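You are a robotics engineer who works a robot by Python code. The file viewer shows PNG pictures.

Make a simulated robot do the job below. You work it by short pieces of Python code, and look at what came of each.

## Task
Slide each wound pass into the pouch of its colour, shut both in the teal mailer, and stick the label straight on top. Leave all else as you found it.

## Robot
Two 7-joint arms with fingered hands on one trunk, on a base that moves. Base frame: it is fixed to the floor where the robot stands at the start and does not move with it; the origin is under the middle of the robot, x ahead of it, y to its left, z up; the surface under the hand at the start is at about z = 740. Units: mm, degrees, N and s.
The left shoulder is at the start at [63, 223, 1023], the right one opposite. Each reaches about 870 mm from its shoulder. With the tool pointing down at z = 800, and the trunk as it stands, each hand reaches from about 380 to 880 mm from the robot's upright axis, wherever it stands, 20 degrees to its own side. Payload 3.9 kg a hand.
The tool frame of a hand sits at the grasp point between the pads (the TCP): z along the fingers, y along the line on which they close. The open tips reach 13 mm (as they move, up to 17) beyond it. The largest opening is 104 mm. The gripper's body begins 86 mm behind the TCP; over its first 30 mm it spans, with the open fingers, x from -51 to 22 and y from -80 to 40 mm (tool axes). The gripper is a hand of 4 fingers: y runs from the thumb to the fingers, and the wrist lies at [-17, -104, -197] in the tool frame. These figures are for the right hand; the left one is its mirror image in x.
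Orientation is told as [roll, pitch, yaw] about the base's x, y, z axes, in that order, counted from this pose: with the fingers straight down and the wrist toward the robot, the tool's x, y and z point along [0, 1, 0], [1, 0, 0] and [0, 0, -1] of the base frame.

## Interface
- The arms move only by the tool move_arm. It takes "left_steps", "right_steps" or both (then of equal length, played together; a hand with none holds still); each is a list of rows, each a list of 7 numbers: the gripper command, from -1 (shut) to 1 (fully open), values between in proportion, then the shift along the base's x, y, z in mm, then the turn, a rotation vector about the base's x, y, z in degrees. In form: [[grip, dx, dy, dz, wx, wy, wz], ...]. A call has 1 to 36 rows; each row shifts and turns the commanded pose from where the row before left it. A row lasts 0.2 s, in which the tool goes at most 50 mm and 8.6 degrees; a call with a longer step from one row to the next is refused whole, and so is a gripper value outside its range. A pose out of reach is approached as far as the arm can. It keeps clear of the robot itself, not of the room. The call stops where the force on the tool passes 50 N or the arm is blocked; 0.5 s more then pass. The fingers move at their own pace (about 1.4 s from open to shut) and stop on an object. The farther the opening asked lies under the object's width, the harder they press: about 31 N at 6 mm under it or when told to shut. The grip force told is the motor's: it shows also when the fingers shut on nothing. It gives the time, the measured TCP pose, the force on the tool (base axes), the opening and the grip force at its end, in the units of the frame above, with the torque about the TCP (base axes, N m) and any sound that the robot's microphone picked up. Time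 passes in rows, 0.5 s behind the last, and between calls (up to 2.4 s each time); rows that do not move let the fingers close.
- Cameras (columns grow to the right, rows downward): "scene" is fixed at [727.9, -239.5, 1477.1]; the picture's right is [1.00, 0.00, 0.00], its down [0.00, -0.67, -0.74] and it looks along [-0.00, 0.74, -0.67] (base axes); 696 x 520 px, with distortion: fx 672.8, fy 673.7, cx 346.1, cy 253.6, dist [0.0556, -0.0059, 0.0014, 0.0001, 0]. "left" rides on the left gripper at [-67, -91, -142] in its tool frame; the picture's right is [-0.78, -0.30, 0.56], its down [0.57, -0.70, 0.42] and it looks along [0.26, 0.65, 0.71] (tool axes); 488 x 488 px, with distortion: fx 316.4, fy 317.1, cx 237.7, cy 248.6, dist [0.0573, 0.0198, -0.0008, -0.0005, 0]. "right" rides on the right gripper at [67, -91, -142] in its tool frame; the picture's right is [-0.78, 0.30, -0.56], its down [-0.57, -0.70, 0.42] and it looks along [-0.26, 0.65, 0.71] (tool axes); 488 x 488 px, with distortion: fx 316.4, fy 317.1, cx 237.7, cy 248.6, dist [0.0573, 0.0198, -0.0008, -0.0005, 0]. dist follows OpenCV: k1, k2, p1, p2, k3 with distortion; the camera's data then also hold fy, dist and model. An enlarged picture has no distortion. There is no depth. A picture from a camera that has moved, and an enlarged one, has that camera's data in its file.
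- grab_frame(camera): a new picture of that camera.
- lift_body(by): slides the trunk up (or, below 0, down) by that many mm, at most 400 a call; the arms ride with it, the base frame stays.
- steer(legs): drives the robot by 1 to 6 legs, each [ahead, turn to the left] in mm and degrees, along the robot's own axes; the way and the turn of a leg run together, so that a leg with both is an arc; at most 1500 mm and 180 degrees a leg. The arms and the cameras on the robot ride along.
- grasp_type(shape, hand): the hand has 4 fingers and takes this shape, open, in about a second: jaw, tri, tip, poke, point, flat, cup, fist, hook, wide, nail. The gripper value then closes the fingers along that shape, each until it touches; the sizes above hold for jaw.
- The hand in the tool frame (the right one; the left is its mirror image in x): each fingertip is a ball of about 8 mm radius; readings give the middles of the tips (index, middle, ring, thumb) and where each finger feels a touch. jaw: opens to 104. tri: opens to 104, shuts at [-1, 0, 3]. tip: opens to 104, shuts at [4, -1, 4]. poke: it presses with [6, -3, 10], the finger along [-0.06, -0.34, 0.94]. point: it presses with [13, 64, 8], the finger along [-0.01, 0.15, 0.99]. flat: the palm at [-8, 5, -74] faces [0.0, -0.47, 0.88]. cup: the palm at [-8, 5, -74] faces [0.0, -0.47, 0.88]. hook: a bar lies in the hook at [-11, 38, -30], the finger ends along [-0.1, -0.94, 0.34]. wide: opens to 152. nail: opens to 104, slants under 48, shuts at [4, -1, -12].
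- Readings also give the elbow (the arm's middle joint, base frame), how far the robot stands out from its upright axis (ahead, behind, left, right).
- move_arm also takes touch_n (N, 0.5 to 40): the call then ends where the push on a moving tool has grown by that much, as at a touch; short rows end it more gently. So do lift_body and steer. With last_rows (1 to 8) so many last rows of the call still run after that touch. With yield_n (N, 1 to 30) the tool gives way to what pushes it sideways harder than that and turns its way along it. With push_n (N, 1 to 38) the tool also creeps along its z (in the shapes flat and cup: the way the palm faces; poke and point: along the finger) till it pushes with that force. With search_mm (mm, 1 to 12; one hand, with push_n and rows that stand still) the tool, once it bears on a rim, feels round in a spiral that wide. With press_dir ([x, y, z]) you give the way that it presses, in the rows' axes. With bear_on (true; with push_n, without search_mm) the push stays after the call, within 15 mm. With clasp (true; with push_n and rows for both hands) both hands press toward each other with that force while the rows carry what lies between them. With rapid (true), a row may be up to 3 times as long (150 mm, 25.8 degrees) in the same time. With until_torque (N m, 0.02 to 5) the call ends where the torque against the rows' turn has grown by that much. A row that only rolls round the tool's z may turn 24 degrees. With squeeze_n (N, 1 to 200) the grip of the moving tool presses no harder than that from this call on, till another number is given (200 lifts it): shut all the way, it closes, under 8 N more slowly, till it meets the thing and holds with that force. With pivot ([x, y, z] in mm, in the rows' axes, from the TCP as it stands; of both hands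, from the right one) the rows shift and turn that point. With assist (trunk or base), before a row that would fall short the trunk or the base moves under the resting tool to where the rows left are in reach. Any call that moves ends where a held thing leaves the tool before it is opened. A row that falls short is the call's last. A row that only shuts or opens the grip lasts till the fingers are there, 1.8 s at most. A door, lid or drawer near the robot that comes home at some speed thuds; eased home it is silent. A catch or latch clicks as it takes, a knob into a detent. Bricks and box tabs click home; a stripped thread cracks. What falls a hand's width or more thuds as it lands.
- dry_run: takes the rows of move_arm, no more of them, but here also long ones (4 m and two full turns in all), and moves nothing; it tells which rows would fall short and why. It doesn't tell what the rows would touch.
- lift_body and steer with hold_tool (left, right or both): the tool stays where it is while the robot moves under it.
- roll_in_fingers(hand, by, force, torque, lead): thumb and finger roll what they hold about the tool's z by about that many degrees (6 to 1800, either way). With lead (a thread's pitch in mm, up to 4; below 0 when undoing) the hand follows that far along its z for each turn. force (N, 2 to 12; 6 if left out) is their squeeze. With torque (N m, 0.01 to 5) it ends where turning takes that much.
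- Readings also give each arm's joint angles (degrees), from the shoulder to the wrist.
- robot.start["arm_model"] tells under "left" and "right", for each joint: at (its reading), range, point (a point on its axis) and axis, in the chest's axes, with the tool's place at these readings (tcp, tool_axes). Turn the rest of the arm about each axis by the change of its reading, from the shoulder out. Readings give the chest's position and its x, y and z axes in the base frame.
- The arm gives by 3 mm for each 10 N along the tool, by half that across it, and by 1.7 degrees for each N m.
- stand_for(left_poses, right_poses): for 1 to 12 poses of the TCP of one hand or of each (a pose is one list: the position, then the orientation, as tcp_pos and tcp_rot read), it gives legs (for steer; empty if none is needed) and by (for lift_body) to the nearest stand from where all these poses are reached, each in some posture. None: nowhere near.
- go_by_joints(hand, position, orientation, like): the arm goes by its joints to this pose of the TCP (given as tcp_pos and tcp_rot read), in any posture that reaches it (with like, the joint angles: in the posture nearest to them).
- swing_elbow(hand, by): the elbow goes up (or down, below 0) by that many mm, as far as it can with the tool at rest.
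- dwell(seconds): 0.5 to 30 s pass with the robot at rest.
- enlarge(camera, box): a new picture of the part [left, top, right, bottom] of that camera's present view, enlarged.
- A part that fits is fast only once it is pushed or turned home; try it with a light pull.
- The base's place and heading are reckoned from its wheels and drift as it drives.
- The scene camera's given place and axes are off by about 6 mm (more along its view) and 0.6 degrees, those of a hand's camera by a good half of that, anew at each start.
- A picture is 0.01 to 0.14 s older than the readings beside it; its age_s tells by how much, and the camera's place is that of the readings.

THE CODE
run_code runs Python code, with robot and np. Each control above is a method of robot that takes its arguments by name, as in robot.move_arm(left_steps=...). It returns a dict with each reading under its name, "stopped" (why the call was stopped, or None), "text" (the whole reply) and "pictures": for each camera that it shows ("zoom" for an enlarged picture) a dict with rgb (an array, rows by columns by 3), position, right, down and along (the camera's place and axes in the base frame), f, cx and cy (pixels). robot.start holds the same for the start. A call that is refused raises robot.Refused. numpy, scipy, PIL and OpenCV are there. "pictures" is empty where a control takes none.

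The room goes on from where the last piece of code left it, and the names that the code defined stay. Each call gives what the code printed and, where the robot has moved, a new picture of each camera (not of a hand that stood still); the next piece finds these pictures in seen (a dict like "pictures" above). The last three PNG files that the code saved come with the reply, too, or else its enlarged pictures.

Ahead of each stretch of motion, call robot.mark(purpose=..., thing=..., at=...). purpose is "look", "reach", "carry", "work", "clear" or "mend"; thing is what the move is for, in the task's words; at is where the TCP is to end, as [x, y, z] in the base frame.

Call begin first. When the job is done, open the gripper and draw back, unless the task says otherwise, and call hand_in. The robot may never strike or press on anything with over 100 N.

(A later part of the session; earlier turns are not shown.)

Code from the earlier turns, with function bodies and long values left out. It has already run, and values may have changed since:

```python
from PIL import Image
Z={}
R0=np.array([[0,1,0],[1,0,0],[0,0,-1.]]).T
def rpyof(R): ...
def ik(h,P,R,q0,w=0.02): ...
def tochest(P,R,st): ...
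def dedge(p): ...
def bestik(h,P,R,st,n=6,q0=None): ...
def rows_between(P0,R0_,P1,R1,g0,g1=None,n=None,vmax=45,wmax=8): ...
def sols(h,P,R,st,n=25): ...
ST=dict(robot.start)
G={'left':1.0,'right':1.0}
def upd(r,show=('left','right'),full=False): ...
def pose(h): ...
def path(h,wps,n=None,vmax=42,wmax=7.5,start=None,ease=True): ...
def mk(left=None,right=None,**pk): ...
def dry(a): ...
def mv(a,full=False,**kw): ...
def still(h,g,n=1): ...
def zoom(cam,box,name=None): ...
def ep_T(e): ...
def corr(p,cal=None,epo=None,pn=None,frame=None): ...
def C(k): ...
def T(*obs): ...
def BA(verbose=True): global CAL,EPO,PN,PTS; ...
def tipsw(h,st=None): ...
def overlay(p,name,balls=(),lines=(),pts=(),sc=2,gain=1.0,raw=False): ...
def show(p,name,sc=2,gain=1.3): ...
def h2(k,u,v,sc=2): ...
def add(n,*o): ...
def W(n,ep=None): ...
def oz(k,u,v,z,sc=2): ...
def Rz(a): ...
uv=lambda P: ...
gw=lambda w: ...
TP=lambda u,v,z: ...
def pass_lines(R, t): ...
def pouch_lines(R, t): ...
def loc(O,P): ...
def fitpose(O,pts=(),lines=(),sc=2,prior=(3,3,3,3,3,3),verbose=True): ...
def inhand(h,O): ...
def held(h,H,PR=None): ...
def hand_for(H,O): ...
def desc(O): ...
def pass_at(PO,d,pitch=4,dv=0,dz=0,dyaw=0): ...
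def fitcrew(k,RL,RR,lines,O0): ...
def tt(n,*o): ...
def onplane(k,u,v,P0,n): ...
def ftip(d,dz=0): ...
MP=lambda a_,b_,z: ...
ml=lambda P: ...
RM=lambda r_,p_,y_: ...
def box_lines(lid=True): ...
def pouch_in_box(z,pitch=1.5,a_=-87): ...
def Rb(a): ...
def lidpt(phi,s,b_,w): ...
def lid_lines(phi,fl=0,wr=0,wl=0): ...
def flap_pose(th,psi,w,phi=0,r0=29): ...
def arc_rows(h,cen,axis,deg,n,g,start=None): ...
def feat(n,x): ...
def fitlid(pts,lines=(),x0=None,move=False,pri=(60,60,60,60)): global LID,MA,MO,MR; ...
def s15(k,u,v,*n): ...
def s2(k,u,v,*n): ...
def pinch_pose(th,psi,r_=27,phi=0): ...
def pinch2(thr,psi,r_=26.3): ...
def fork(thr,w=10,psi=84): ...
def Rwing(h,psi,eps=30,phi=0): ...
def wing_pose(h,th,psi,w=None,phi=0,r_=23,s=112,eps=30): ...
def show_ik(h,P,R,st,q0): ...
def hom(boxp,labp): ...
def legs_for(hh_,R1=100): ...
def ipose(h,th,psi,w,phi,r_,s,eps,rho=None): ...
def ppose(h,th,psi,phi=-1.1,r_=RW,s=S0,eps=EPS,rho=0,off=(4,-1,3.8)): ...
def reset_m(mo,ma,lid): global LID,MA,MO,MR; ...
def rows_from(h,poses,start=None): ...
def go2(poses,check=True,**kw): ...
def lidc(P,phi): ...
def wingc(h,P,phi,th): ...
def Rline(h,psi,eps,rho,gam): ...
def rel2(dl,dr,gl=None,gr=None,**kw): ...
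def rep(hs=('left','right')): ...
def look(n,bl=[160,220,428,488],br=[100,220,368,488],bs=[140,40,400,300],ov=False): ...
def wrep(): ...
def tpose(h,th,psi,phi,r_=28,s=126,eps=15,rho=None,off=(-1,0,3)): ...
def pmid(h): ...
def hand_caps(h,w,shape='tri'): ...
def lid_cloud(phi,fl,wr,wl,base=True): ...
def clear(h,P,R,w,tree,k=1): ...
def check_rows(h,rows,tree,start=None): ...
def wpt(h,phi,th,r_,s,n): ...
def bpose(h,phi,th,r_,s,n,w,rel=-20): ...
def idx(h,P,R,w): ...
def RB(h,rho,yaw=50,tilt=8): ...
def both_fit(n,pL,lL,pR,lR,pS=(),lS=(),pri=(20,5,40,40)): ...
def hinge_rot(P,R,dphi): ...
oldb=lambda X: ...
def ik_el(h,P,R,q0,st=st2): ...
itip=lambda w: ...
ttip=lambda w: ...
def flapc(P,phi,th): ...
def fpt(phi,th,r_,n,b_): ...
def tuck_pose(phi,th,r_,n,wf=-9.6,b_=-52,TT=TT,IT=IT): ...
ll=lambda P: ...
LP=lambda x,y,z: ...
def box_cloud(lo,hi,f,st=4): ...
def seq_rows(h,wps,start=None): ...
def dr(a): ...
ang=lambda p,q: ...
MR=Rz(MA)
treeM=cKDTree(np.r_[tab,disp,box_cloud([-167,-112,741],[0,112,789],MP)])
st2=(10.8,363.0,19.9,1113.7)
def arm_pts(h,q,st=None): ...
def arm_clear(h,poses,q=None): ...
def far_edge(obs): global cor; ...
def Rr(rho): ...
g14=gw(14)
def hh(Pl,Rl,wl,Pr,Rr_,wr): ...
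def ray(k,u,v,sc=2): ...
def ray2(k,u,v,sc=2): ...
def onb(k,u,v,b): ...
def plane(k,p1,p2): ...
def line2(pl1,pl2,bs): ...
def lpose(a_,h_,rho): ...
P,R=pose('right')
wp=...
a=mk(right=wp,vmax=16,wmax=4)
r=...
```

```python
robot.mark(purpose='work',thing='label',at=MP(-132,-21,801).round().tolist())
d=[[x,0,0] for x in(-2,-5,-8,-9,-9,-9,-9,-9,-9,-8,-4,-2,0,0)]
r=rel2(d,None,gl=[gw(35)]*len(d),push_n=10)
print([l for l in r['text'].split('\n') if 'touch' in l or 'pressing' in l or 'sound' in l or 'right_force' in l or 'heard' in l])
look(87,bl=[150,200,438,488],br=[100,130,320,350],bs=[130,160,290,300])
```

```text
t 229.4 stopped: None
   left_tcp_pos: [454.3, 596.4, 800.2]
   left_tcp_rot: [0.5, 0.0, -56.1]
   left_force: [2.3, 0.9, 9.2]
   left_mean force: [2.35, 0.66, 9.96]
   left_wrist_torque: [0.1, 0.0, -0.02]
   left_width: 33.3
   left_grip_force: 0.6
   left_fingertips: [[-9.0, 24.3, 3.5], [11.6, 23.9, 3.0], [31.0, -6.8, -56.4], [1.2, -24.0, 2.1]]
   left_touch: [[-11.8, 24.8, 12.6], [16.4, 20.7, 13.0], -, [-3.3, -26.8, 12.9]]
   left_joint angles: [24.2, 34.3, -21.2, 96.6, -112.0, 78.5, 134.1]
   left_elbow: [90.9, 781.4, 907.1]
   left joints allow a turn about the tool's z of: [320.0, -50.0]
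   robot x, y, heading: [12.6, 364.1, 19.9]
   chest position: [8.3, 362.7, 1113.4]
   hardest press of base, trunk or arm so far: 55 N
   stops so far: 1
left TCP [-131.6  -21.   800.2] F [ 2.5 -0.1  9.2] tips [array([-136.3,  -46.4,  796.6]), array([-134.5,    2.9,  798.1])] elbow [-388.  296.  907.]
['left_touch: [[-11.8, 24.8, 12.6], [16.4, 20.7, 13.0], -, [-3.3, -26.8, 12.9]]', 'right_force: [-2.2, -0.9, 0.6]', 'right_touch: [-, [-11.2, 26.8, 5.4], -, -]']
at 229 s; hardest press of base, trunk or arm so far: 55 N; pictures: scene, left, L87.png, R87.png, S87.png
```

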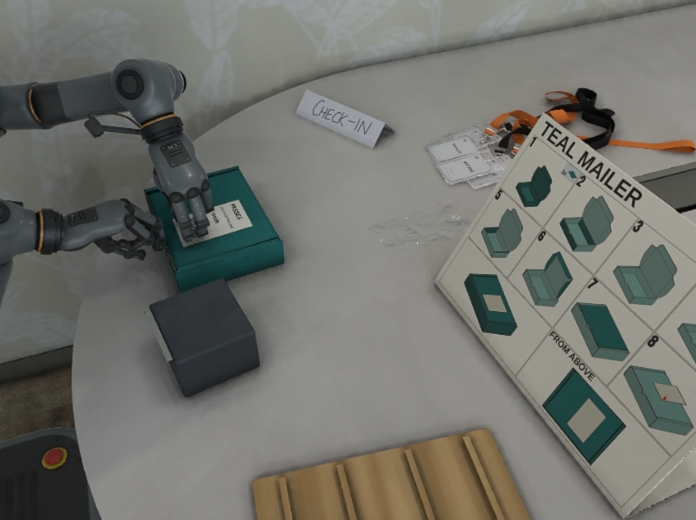

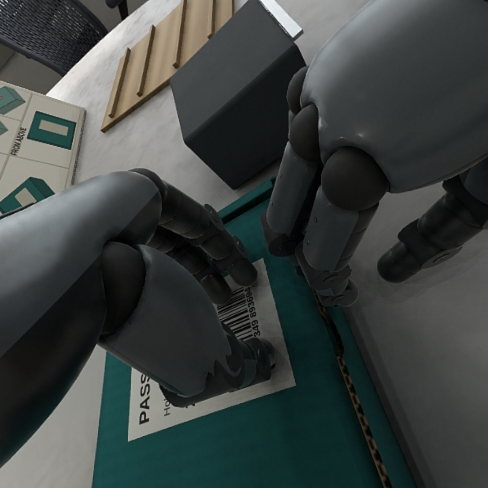

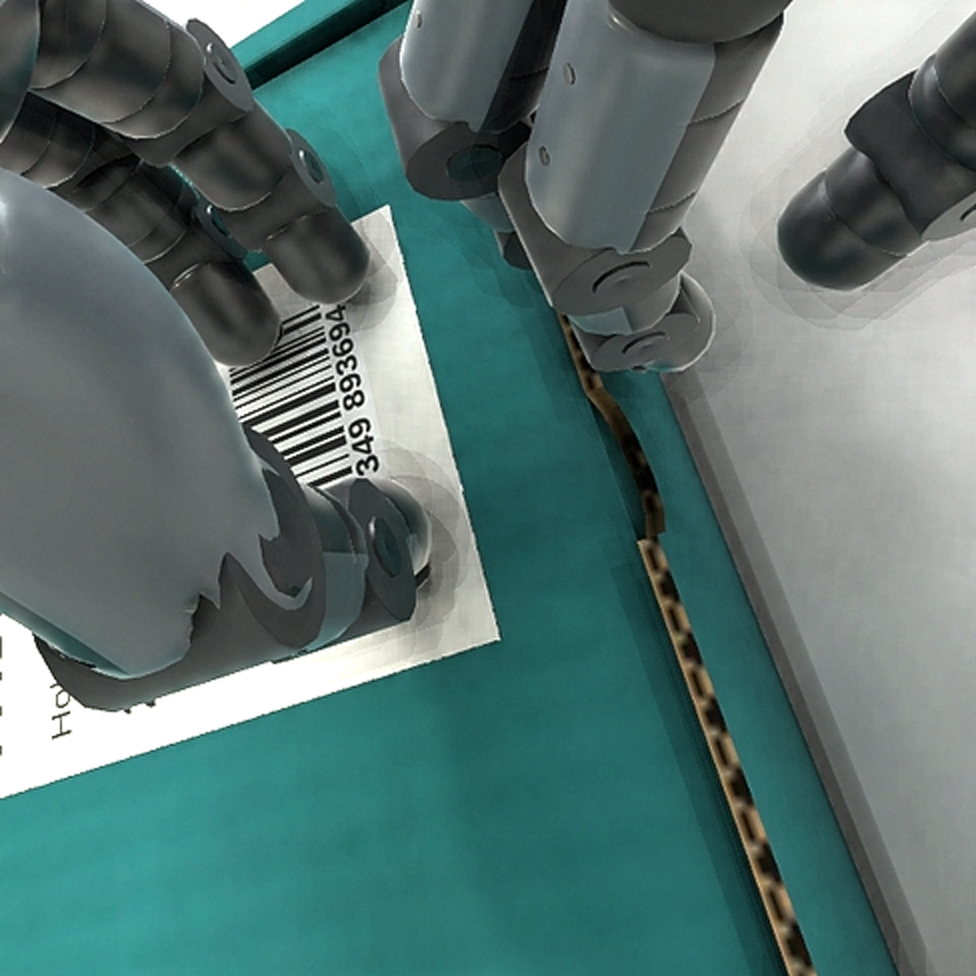

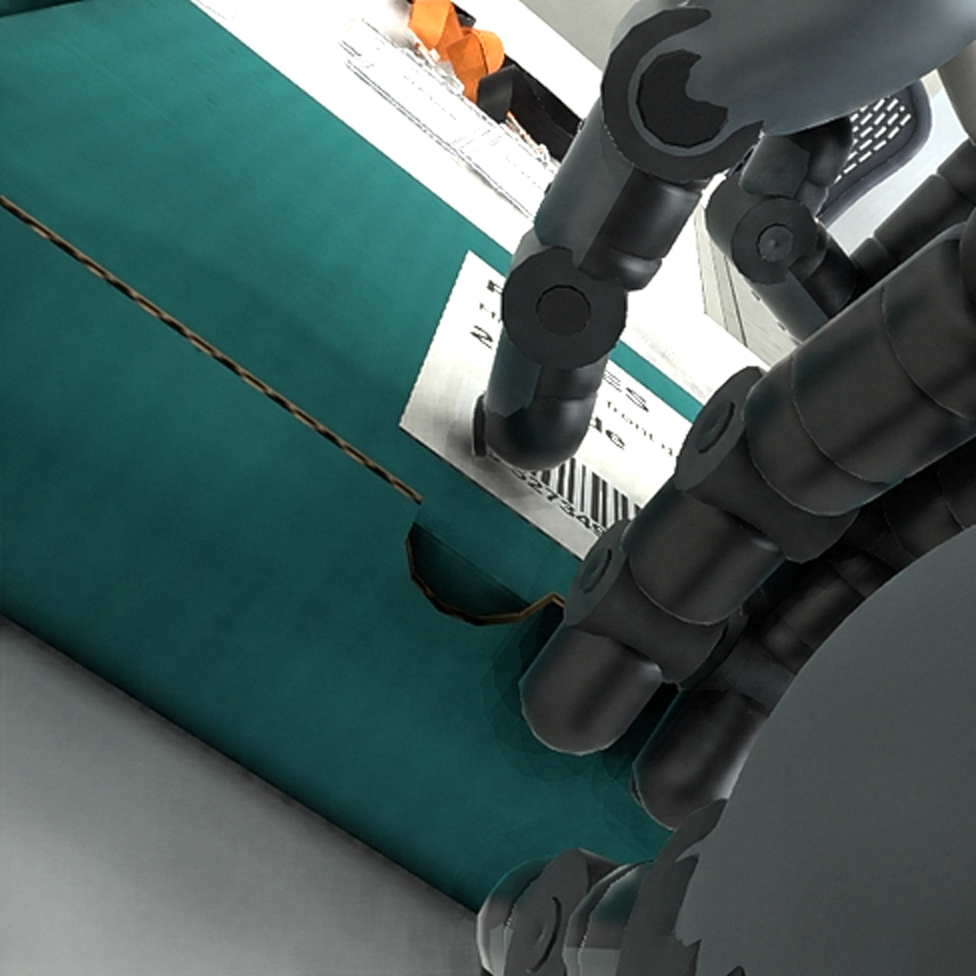

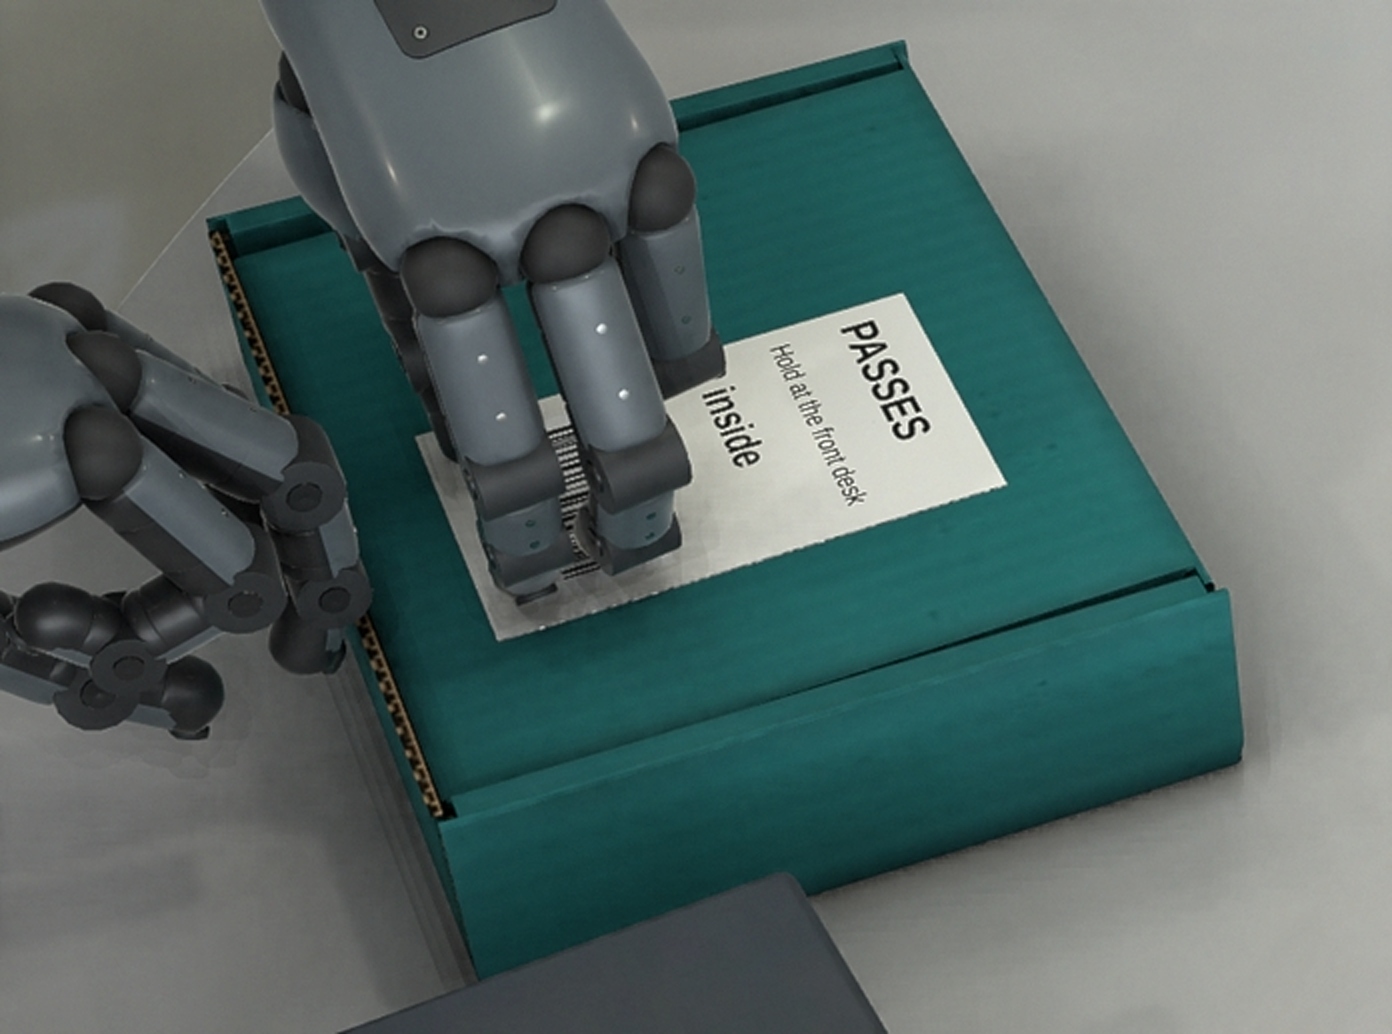

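```python
Pl,Rl=pose('left');Pr,Rr_=pose('right')
wl=[(Pl+MR@[0,0,22],Rl,G['left']),(Pl+MR@[-4,12,70],Rl,0.2),(Pl+MR@[-15,40,135],Rl,1.0)]
wr=[(Pr+MR@[-12,0,14],Rr_,g14),(Pr+MR@[-38,-20,62],Rr_,-0.2),(Pr+MR@[-60,-75,125],Rr_,1.0)]
a=mk(left=wl,right=wr,vmax=32)
print(len(a['left_steps']))
check_rows('right',a['right_steps'],treeM,start=(Pr+MR@[3.5,0,0],Rr_));check_rows('left',a['left_steps'],treeM,start=(Pl+MR@[3.5,0,0],Rl))
arm_clear('right',wr)
pl_,pr_=Pl.copy(),Pr.copy();o=[]
for x,y in zip(a['left_steps'],a['right_steps']):
    pl_=pl_+x[1:4];pr_=pr_+y[1:4];o.append(hh(pl_,Rl,(x[0]+1)*52,pr_,Rr_,(y[0]+1)*52)[2])
print(o)
print('elbow now',oldb(ST['left_elbow']))
q=np.array(ST['left_joint angles'])
for P_,R_,g_ in wl:
    q,e,E,Wr=ik_el('left',P_,R_,q,st2);print('elbow',np.round(oldb(E)),round(e,1))
print(dry(a))
```

```text
7
right [('middle0.0', np.float64(11.3)), ('middle0.0', np.float64(30.0)), ('middle0.0', np.float64(57.2)), ('middle0.0', np.float64(81.9)), ('thumb0.0', np.float64(107.1)), ('thumb0.0', np.float64(120.2)), ('thumb0.0', np.float64(126.4))]
left [('middle0.0', np.float64(8.6)), ('middle0.0', np.float64(29.5)), ('middle0.0', np.float64(55.2)), ('middle0.0', np.float64(80.2)), ('middle0.0', np.float64(104.5)), ('middle0.0', np.float64(123.5)), ('middle0.0', np.float64(132.8))]
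forearm end over the table, elbow z, ik err [(75, 838, np.float64(0.0)), (124, 840, np.float64(0.0)), (193, 841, np.float64(0.1))]
[np.float64(37.4), np.float64(46.6), np.float64(52.3), np.float64(51.5), np.float64(49.0), np.float64(51.8), np.float64(55.6)]
elbow now [-440.2  252.3  907.1]
elbow [-433.  254.  911.] 0.0
elbow [-423.  263.  925.] 0.0
elbow [-415.  279.  947.] 0.0
DRY [7, 7] right hand would fall short: row 7 (row 7: the arm would meet the robot's body; short by 12.0 mm and 0.0 degrees; the last pose is in reach with the trunk moved by 50.0 mm; with assist the robot looks for a place from which the rows are in reach)
left fingertips at the last pose, as now bent (base frame): [[429.0, 603.0, 927.0], [446.0, 614.0, 927.0], [444.0, 650.0, 986.0], [411.0, 648.0, 928.0]]
right fingertips at the last pose, as now bent (base frame): [[382.0, 487.0, 909.0], [390.0, 469.0, 909.0], [353.0, 432.0, 948.0], [360.0, 468.0, 894.0]]
False
at 229 s; hardest press of base, trunk or arm so far: 55 N; pictures: scene
```

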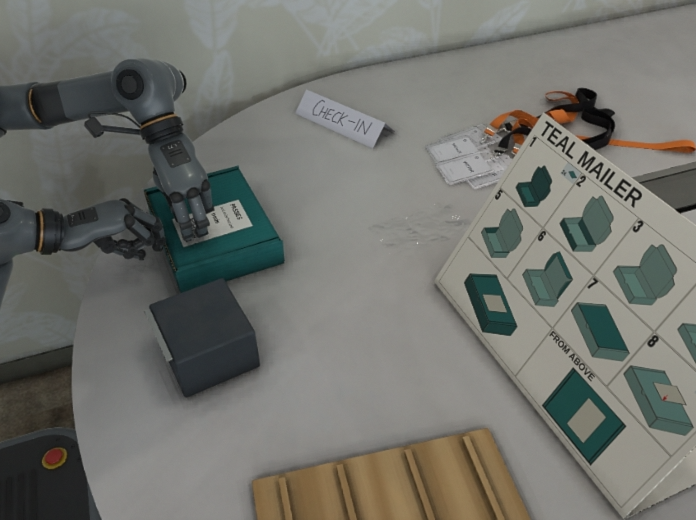

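```python
wr=[(Pr+MR@[-10,0,14],Rr_,g14),(Pr+MR@[-22,-20,62],Rr_,-0.2),(Pr+MR@[-28,-75,120],Rr_,1.0)]
a=mk(left=wl,right=wr,vmax=32)
check_rows('right',a['right_steps'],treeM,start=(Pr+MR@[3.5,0,0],Rr_))
pl_,pr_=Pl.copy(),Pr.copy();o=[]
for x,y in zip(a['left_steps'],a['right_steps']):
    pl_=pl_+x[1:4];pr_=pr_+y[1:4];o.append(hh(pl_,Rl,(x[0]+1)*52,pr_,Rr_,(y[0]+1)*52)[2])
print(o)
if min(o)>20 and dry(a):
    robot.mark(purpose='clear',thing='label',at=wl[-1][0].round().tolist())
    r=mv(a);rep()
    Z['S88']=zoom('scene',[130,160,290,300]);show(Z['S88'],'S88.png',2,1.5)
```

```text
right [('middle0.0', np.float64(10.5)), ('middle0.0', np.float64(24.8)), ('middle0.0', np.float64(50.5)), ('middle0.0', np.float64(75.9)), ('middle0.0', np.float64(100.7)), ('thumb0.0', np.float64(113.3)), ('thumb0.0', np.float64(109.9))]
[np.float64(36.6), np.float64(39.1), np.float64(37.2), np.float64(34.1), np.float64(26.6), np.float64(28.3), np.float64(33.3)]
DRY [7, 7] every row is in reach
left fingertips at the last pose, as now bent (base frame): [[429.0, 603.0, 927.0], [446.0, 614.0, 927.0], [444.0, 650.0, 986.0], [411.0, 648.0, 928.0]]
right fingertips at the last pose, as now bent (base frame): [[411.0, 500.0, 904.0], [419.0, 482.0, 904.0], [383.0, 445.0, 943.0], [389.0, 481.0, 889.0]]
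t 231.3 stopped: None
   left_tcp_pos: [422.8, 627.5, 929.7]
   left_tcp_rot: [0.3, 0.1, -56.1]
   left_force: [0.4, 0.1, 0.0]
   left_wrist_torque: [0.0, 0.0, 0.02]
   left_width: 92.1
   left_grip_force: 0.1
   left_fingertips: [[-11.9, 56.2, 3.2], [10.9, 56.6, 4.2], [29.1, -6.8, -54.3], [-0.1, -55.8, 1.6]]
   left_joint angles: [30.8, 42.0, -11.8, 105.4, -101.5, 91.7, 143.3]
   left_elbow: [104.5, 817.3, 947.8]
   right_tcp_pos: [401.1, 487.0, 901.5]
   right_tcp_rot: [-0.3, -30.1, 24.2]
   right_force: [-0.6, 1.1, 0.1]
   right_wrist_torque: [0.02, 0.0, 0.0]
   right_width: 83.4
   right_grip_force: 0.1
   right_fingertips: [[10.6, 47.9, 3.9], [-10.6, 47.7, 4.8], [-30.3, -6.6, -54.4], [0.1, -48.7, 2.8]]
   right_joint angles: [8.7, 27.8, -65.8, 139.1, -42.1, -86.9, 61.1]
   right_elbow: [245.2, 95.0, 849.1]
   left joints allow a turn about the tool's z of: [320.0, -50.0]
   right joints allow a turn about the tool's z of: [60.0, -20.0]
   robot x, y, heading: [12.6, 364.1, 19.9]
   chest position: [10.0, 363.1, 1114.0]
   hardest press of base, trunk or arm so far: 55 N
   stops so far: 1
left TCP [-147.7   20.3  929.7] F [ 0.4 -0.1  0. ] tips [array([-149.8,  -37.1,  926.3]), array([-157.3,   75.3,  928.2])] elbow [-361.  324.  948.]
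right TCP [-224.9  -99.1  901.5] F [-0.1  1.2  0.1] tips [array([-181.5,  -88.4,  922.1]), array([-265.6,  -99.1,  874.7])] elbow [-527. -393.  849.]
at 231 s; hardest press of base, trunk or arm so far: 55 N; pictures: scene, right, left, S88.png
```

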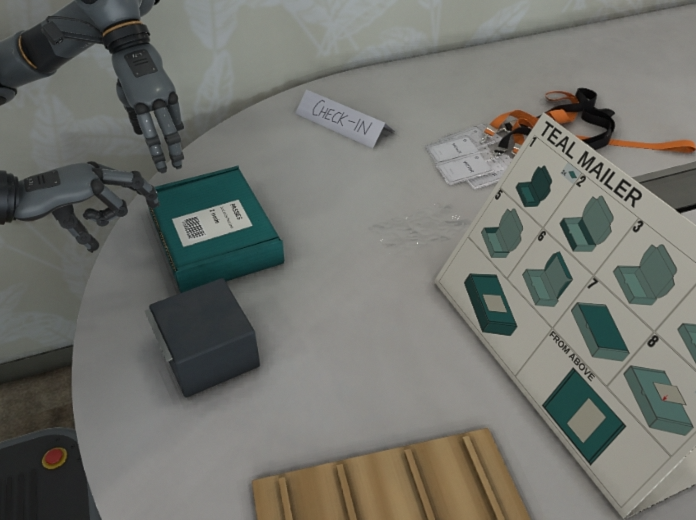

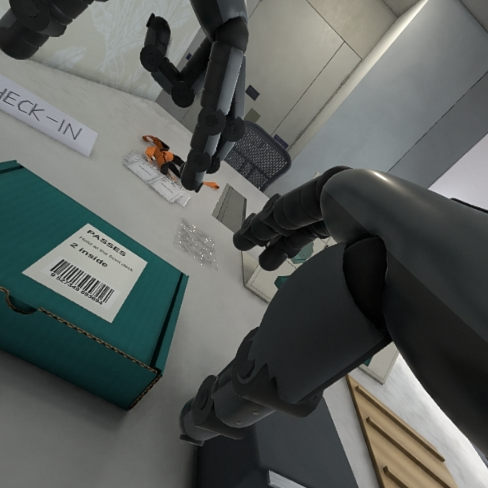

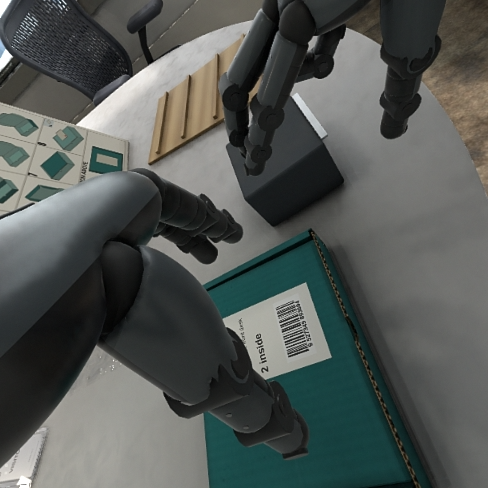

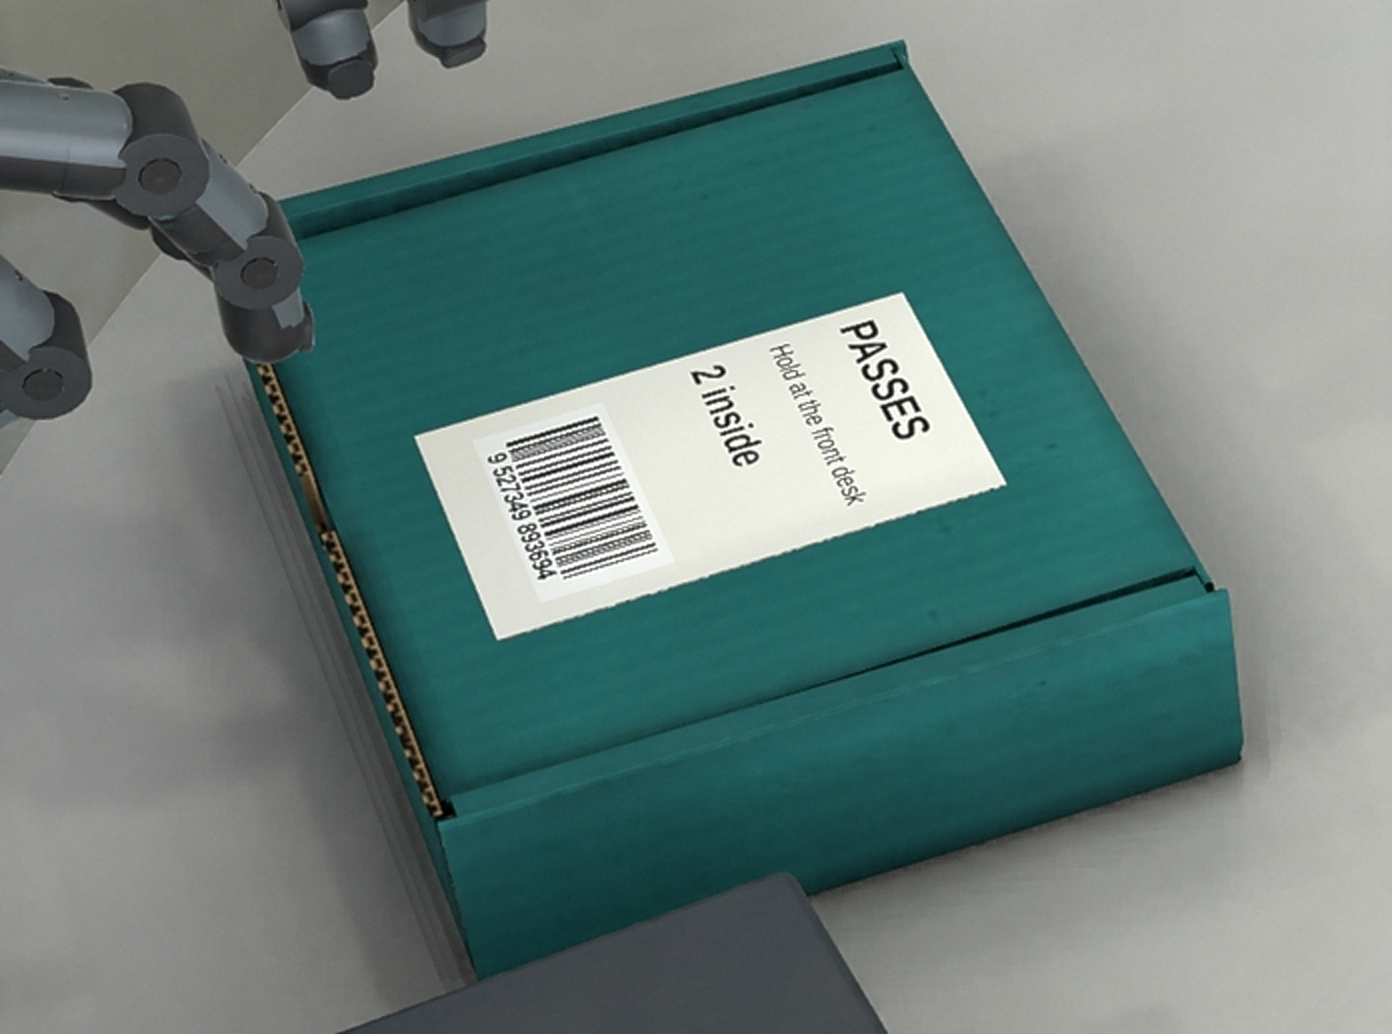

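```python
Lc=[ml(oz('S88',u,v,z)) for u,v,z in[(903,293,790),(1006,485,790),(497,639,788),(414,436,788)]]
Bc=[ml(oz('S88',u,v,790.5)) for u,v in[(905,41),(1227,590),(439,821)]]
print('label',[x.round(1) for x in Lc]);print('box',[x.round(1) for x in Bc])
an=lambda p,q:np.degrees(np.arctan2(q[1]-p[1],q[0]-p[0]))
print('long edges',an(Lc[2],Lc[1]),an(Lc[3],Lc[0]),'box side',an(Bc[2],Bc[1]),'| far edge',an(Lc[1],Lc[0]),'box back',an(Bc[1],Bc[0]))
s0=np.array(robot.start['pictures']['scene']['rgb']);s1=np.array(robot.grab_frame(camera='scene')['pictures']['scene']['rgb'])
Image.fromarray(np.hstack([s0,s1])).save('cmp.png')
Z['R88']=zoom('right',[0,150,270,420]);show(Z['R88'],'R88.png',2,1.6)
```

```text
label [array([-33. ,  15.7, 790. ]), array([-33.5, -60.2, 790. ]), array([-146.9,  -60. ,  788. ]), array([-146.8,   15.4,  788. ])]
box [array([ -2.1, 111.7, 790.5]), array([  -2.1, -114.6,  790.5]), array([-171.8, -113.1,  790.5])]
long edges -0.1078510920327438 0.16048583073111 box side -0.5055318675559413 | far edge 89.61245983364786 box back 89.98055059591822
at 231 s; hardest press of base, trunk or arm so far: 55 N; pictures: cmp.png, R88.png
```

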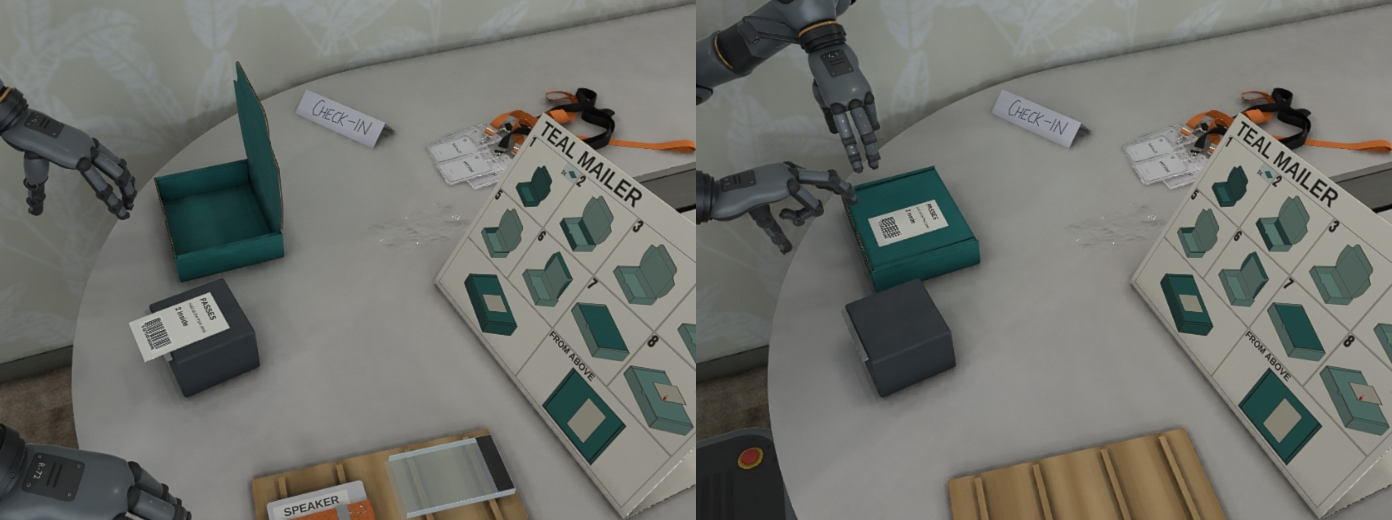

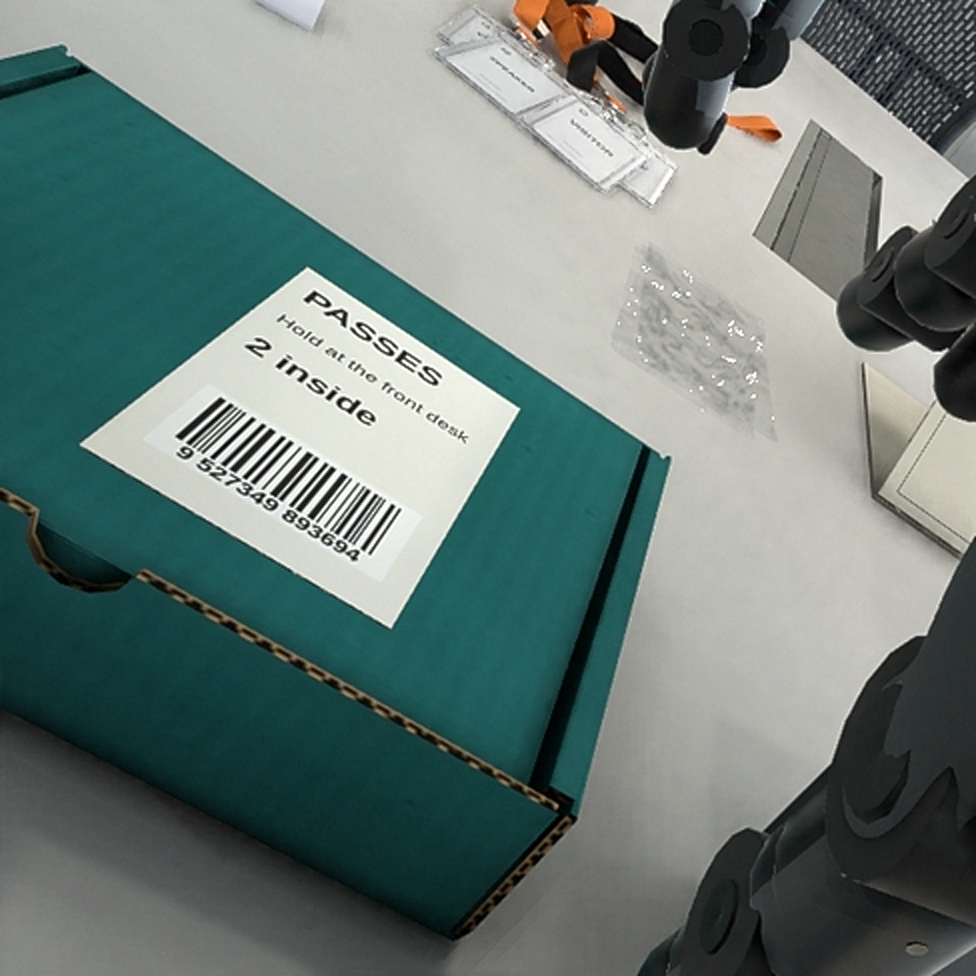

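Request:
hand_in()

```text
Handed in.
```

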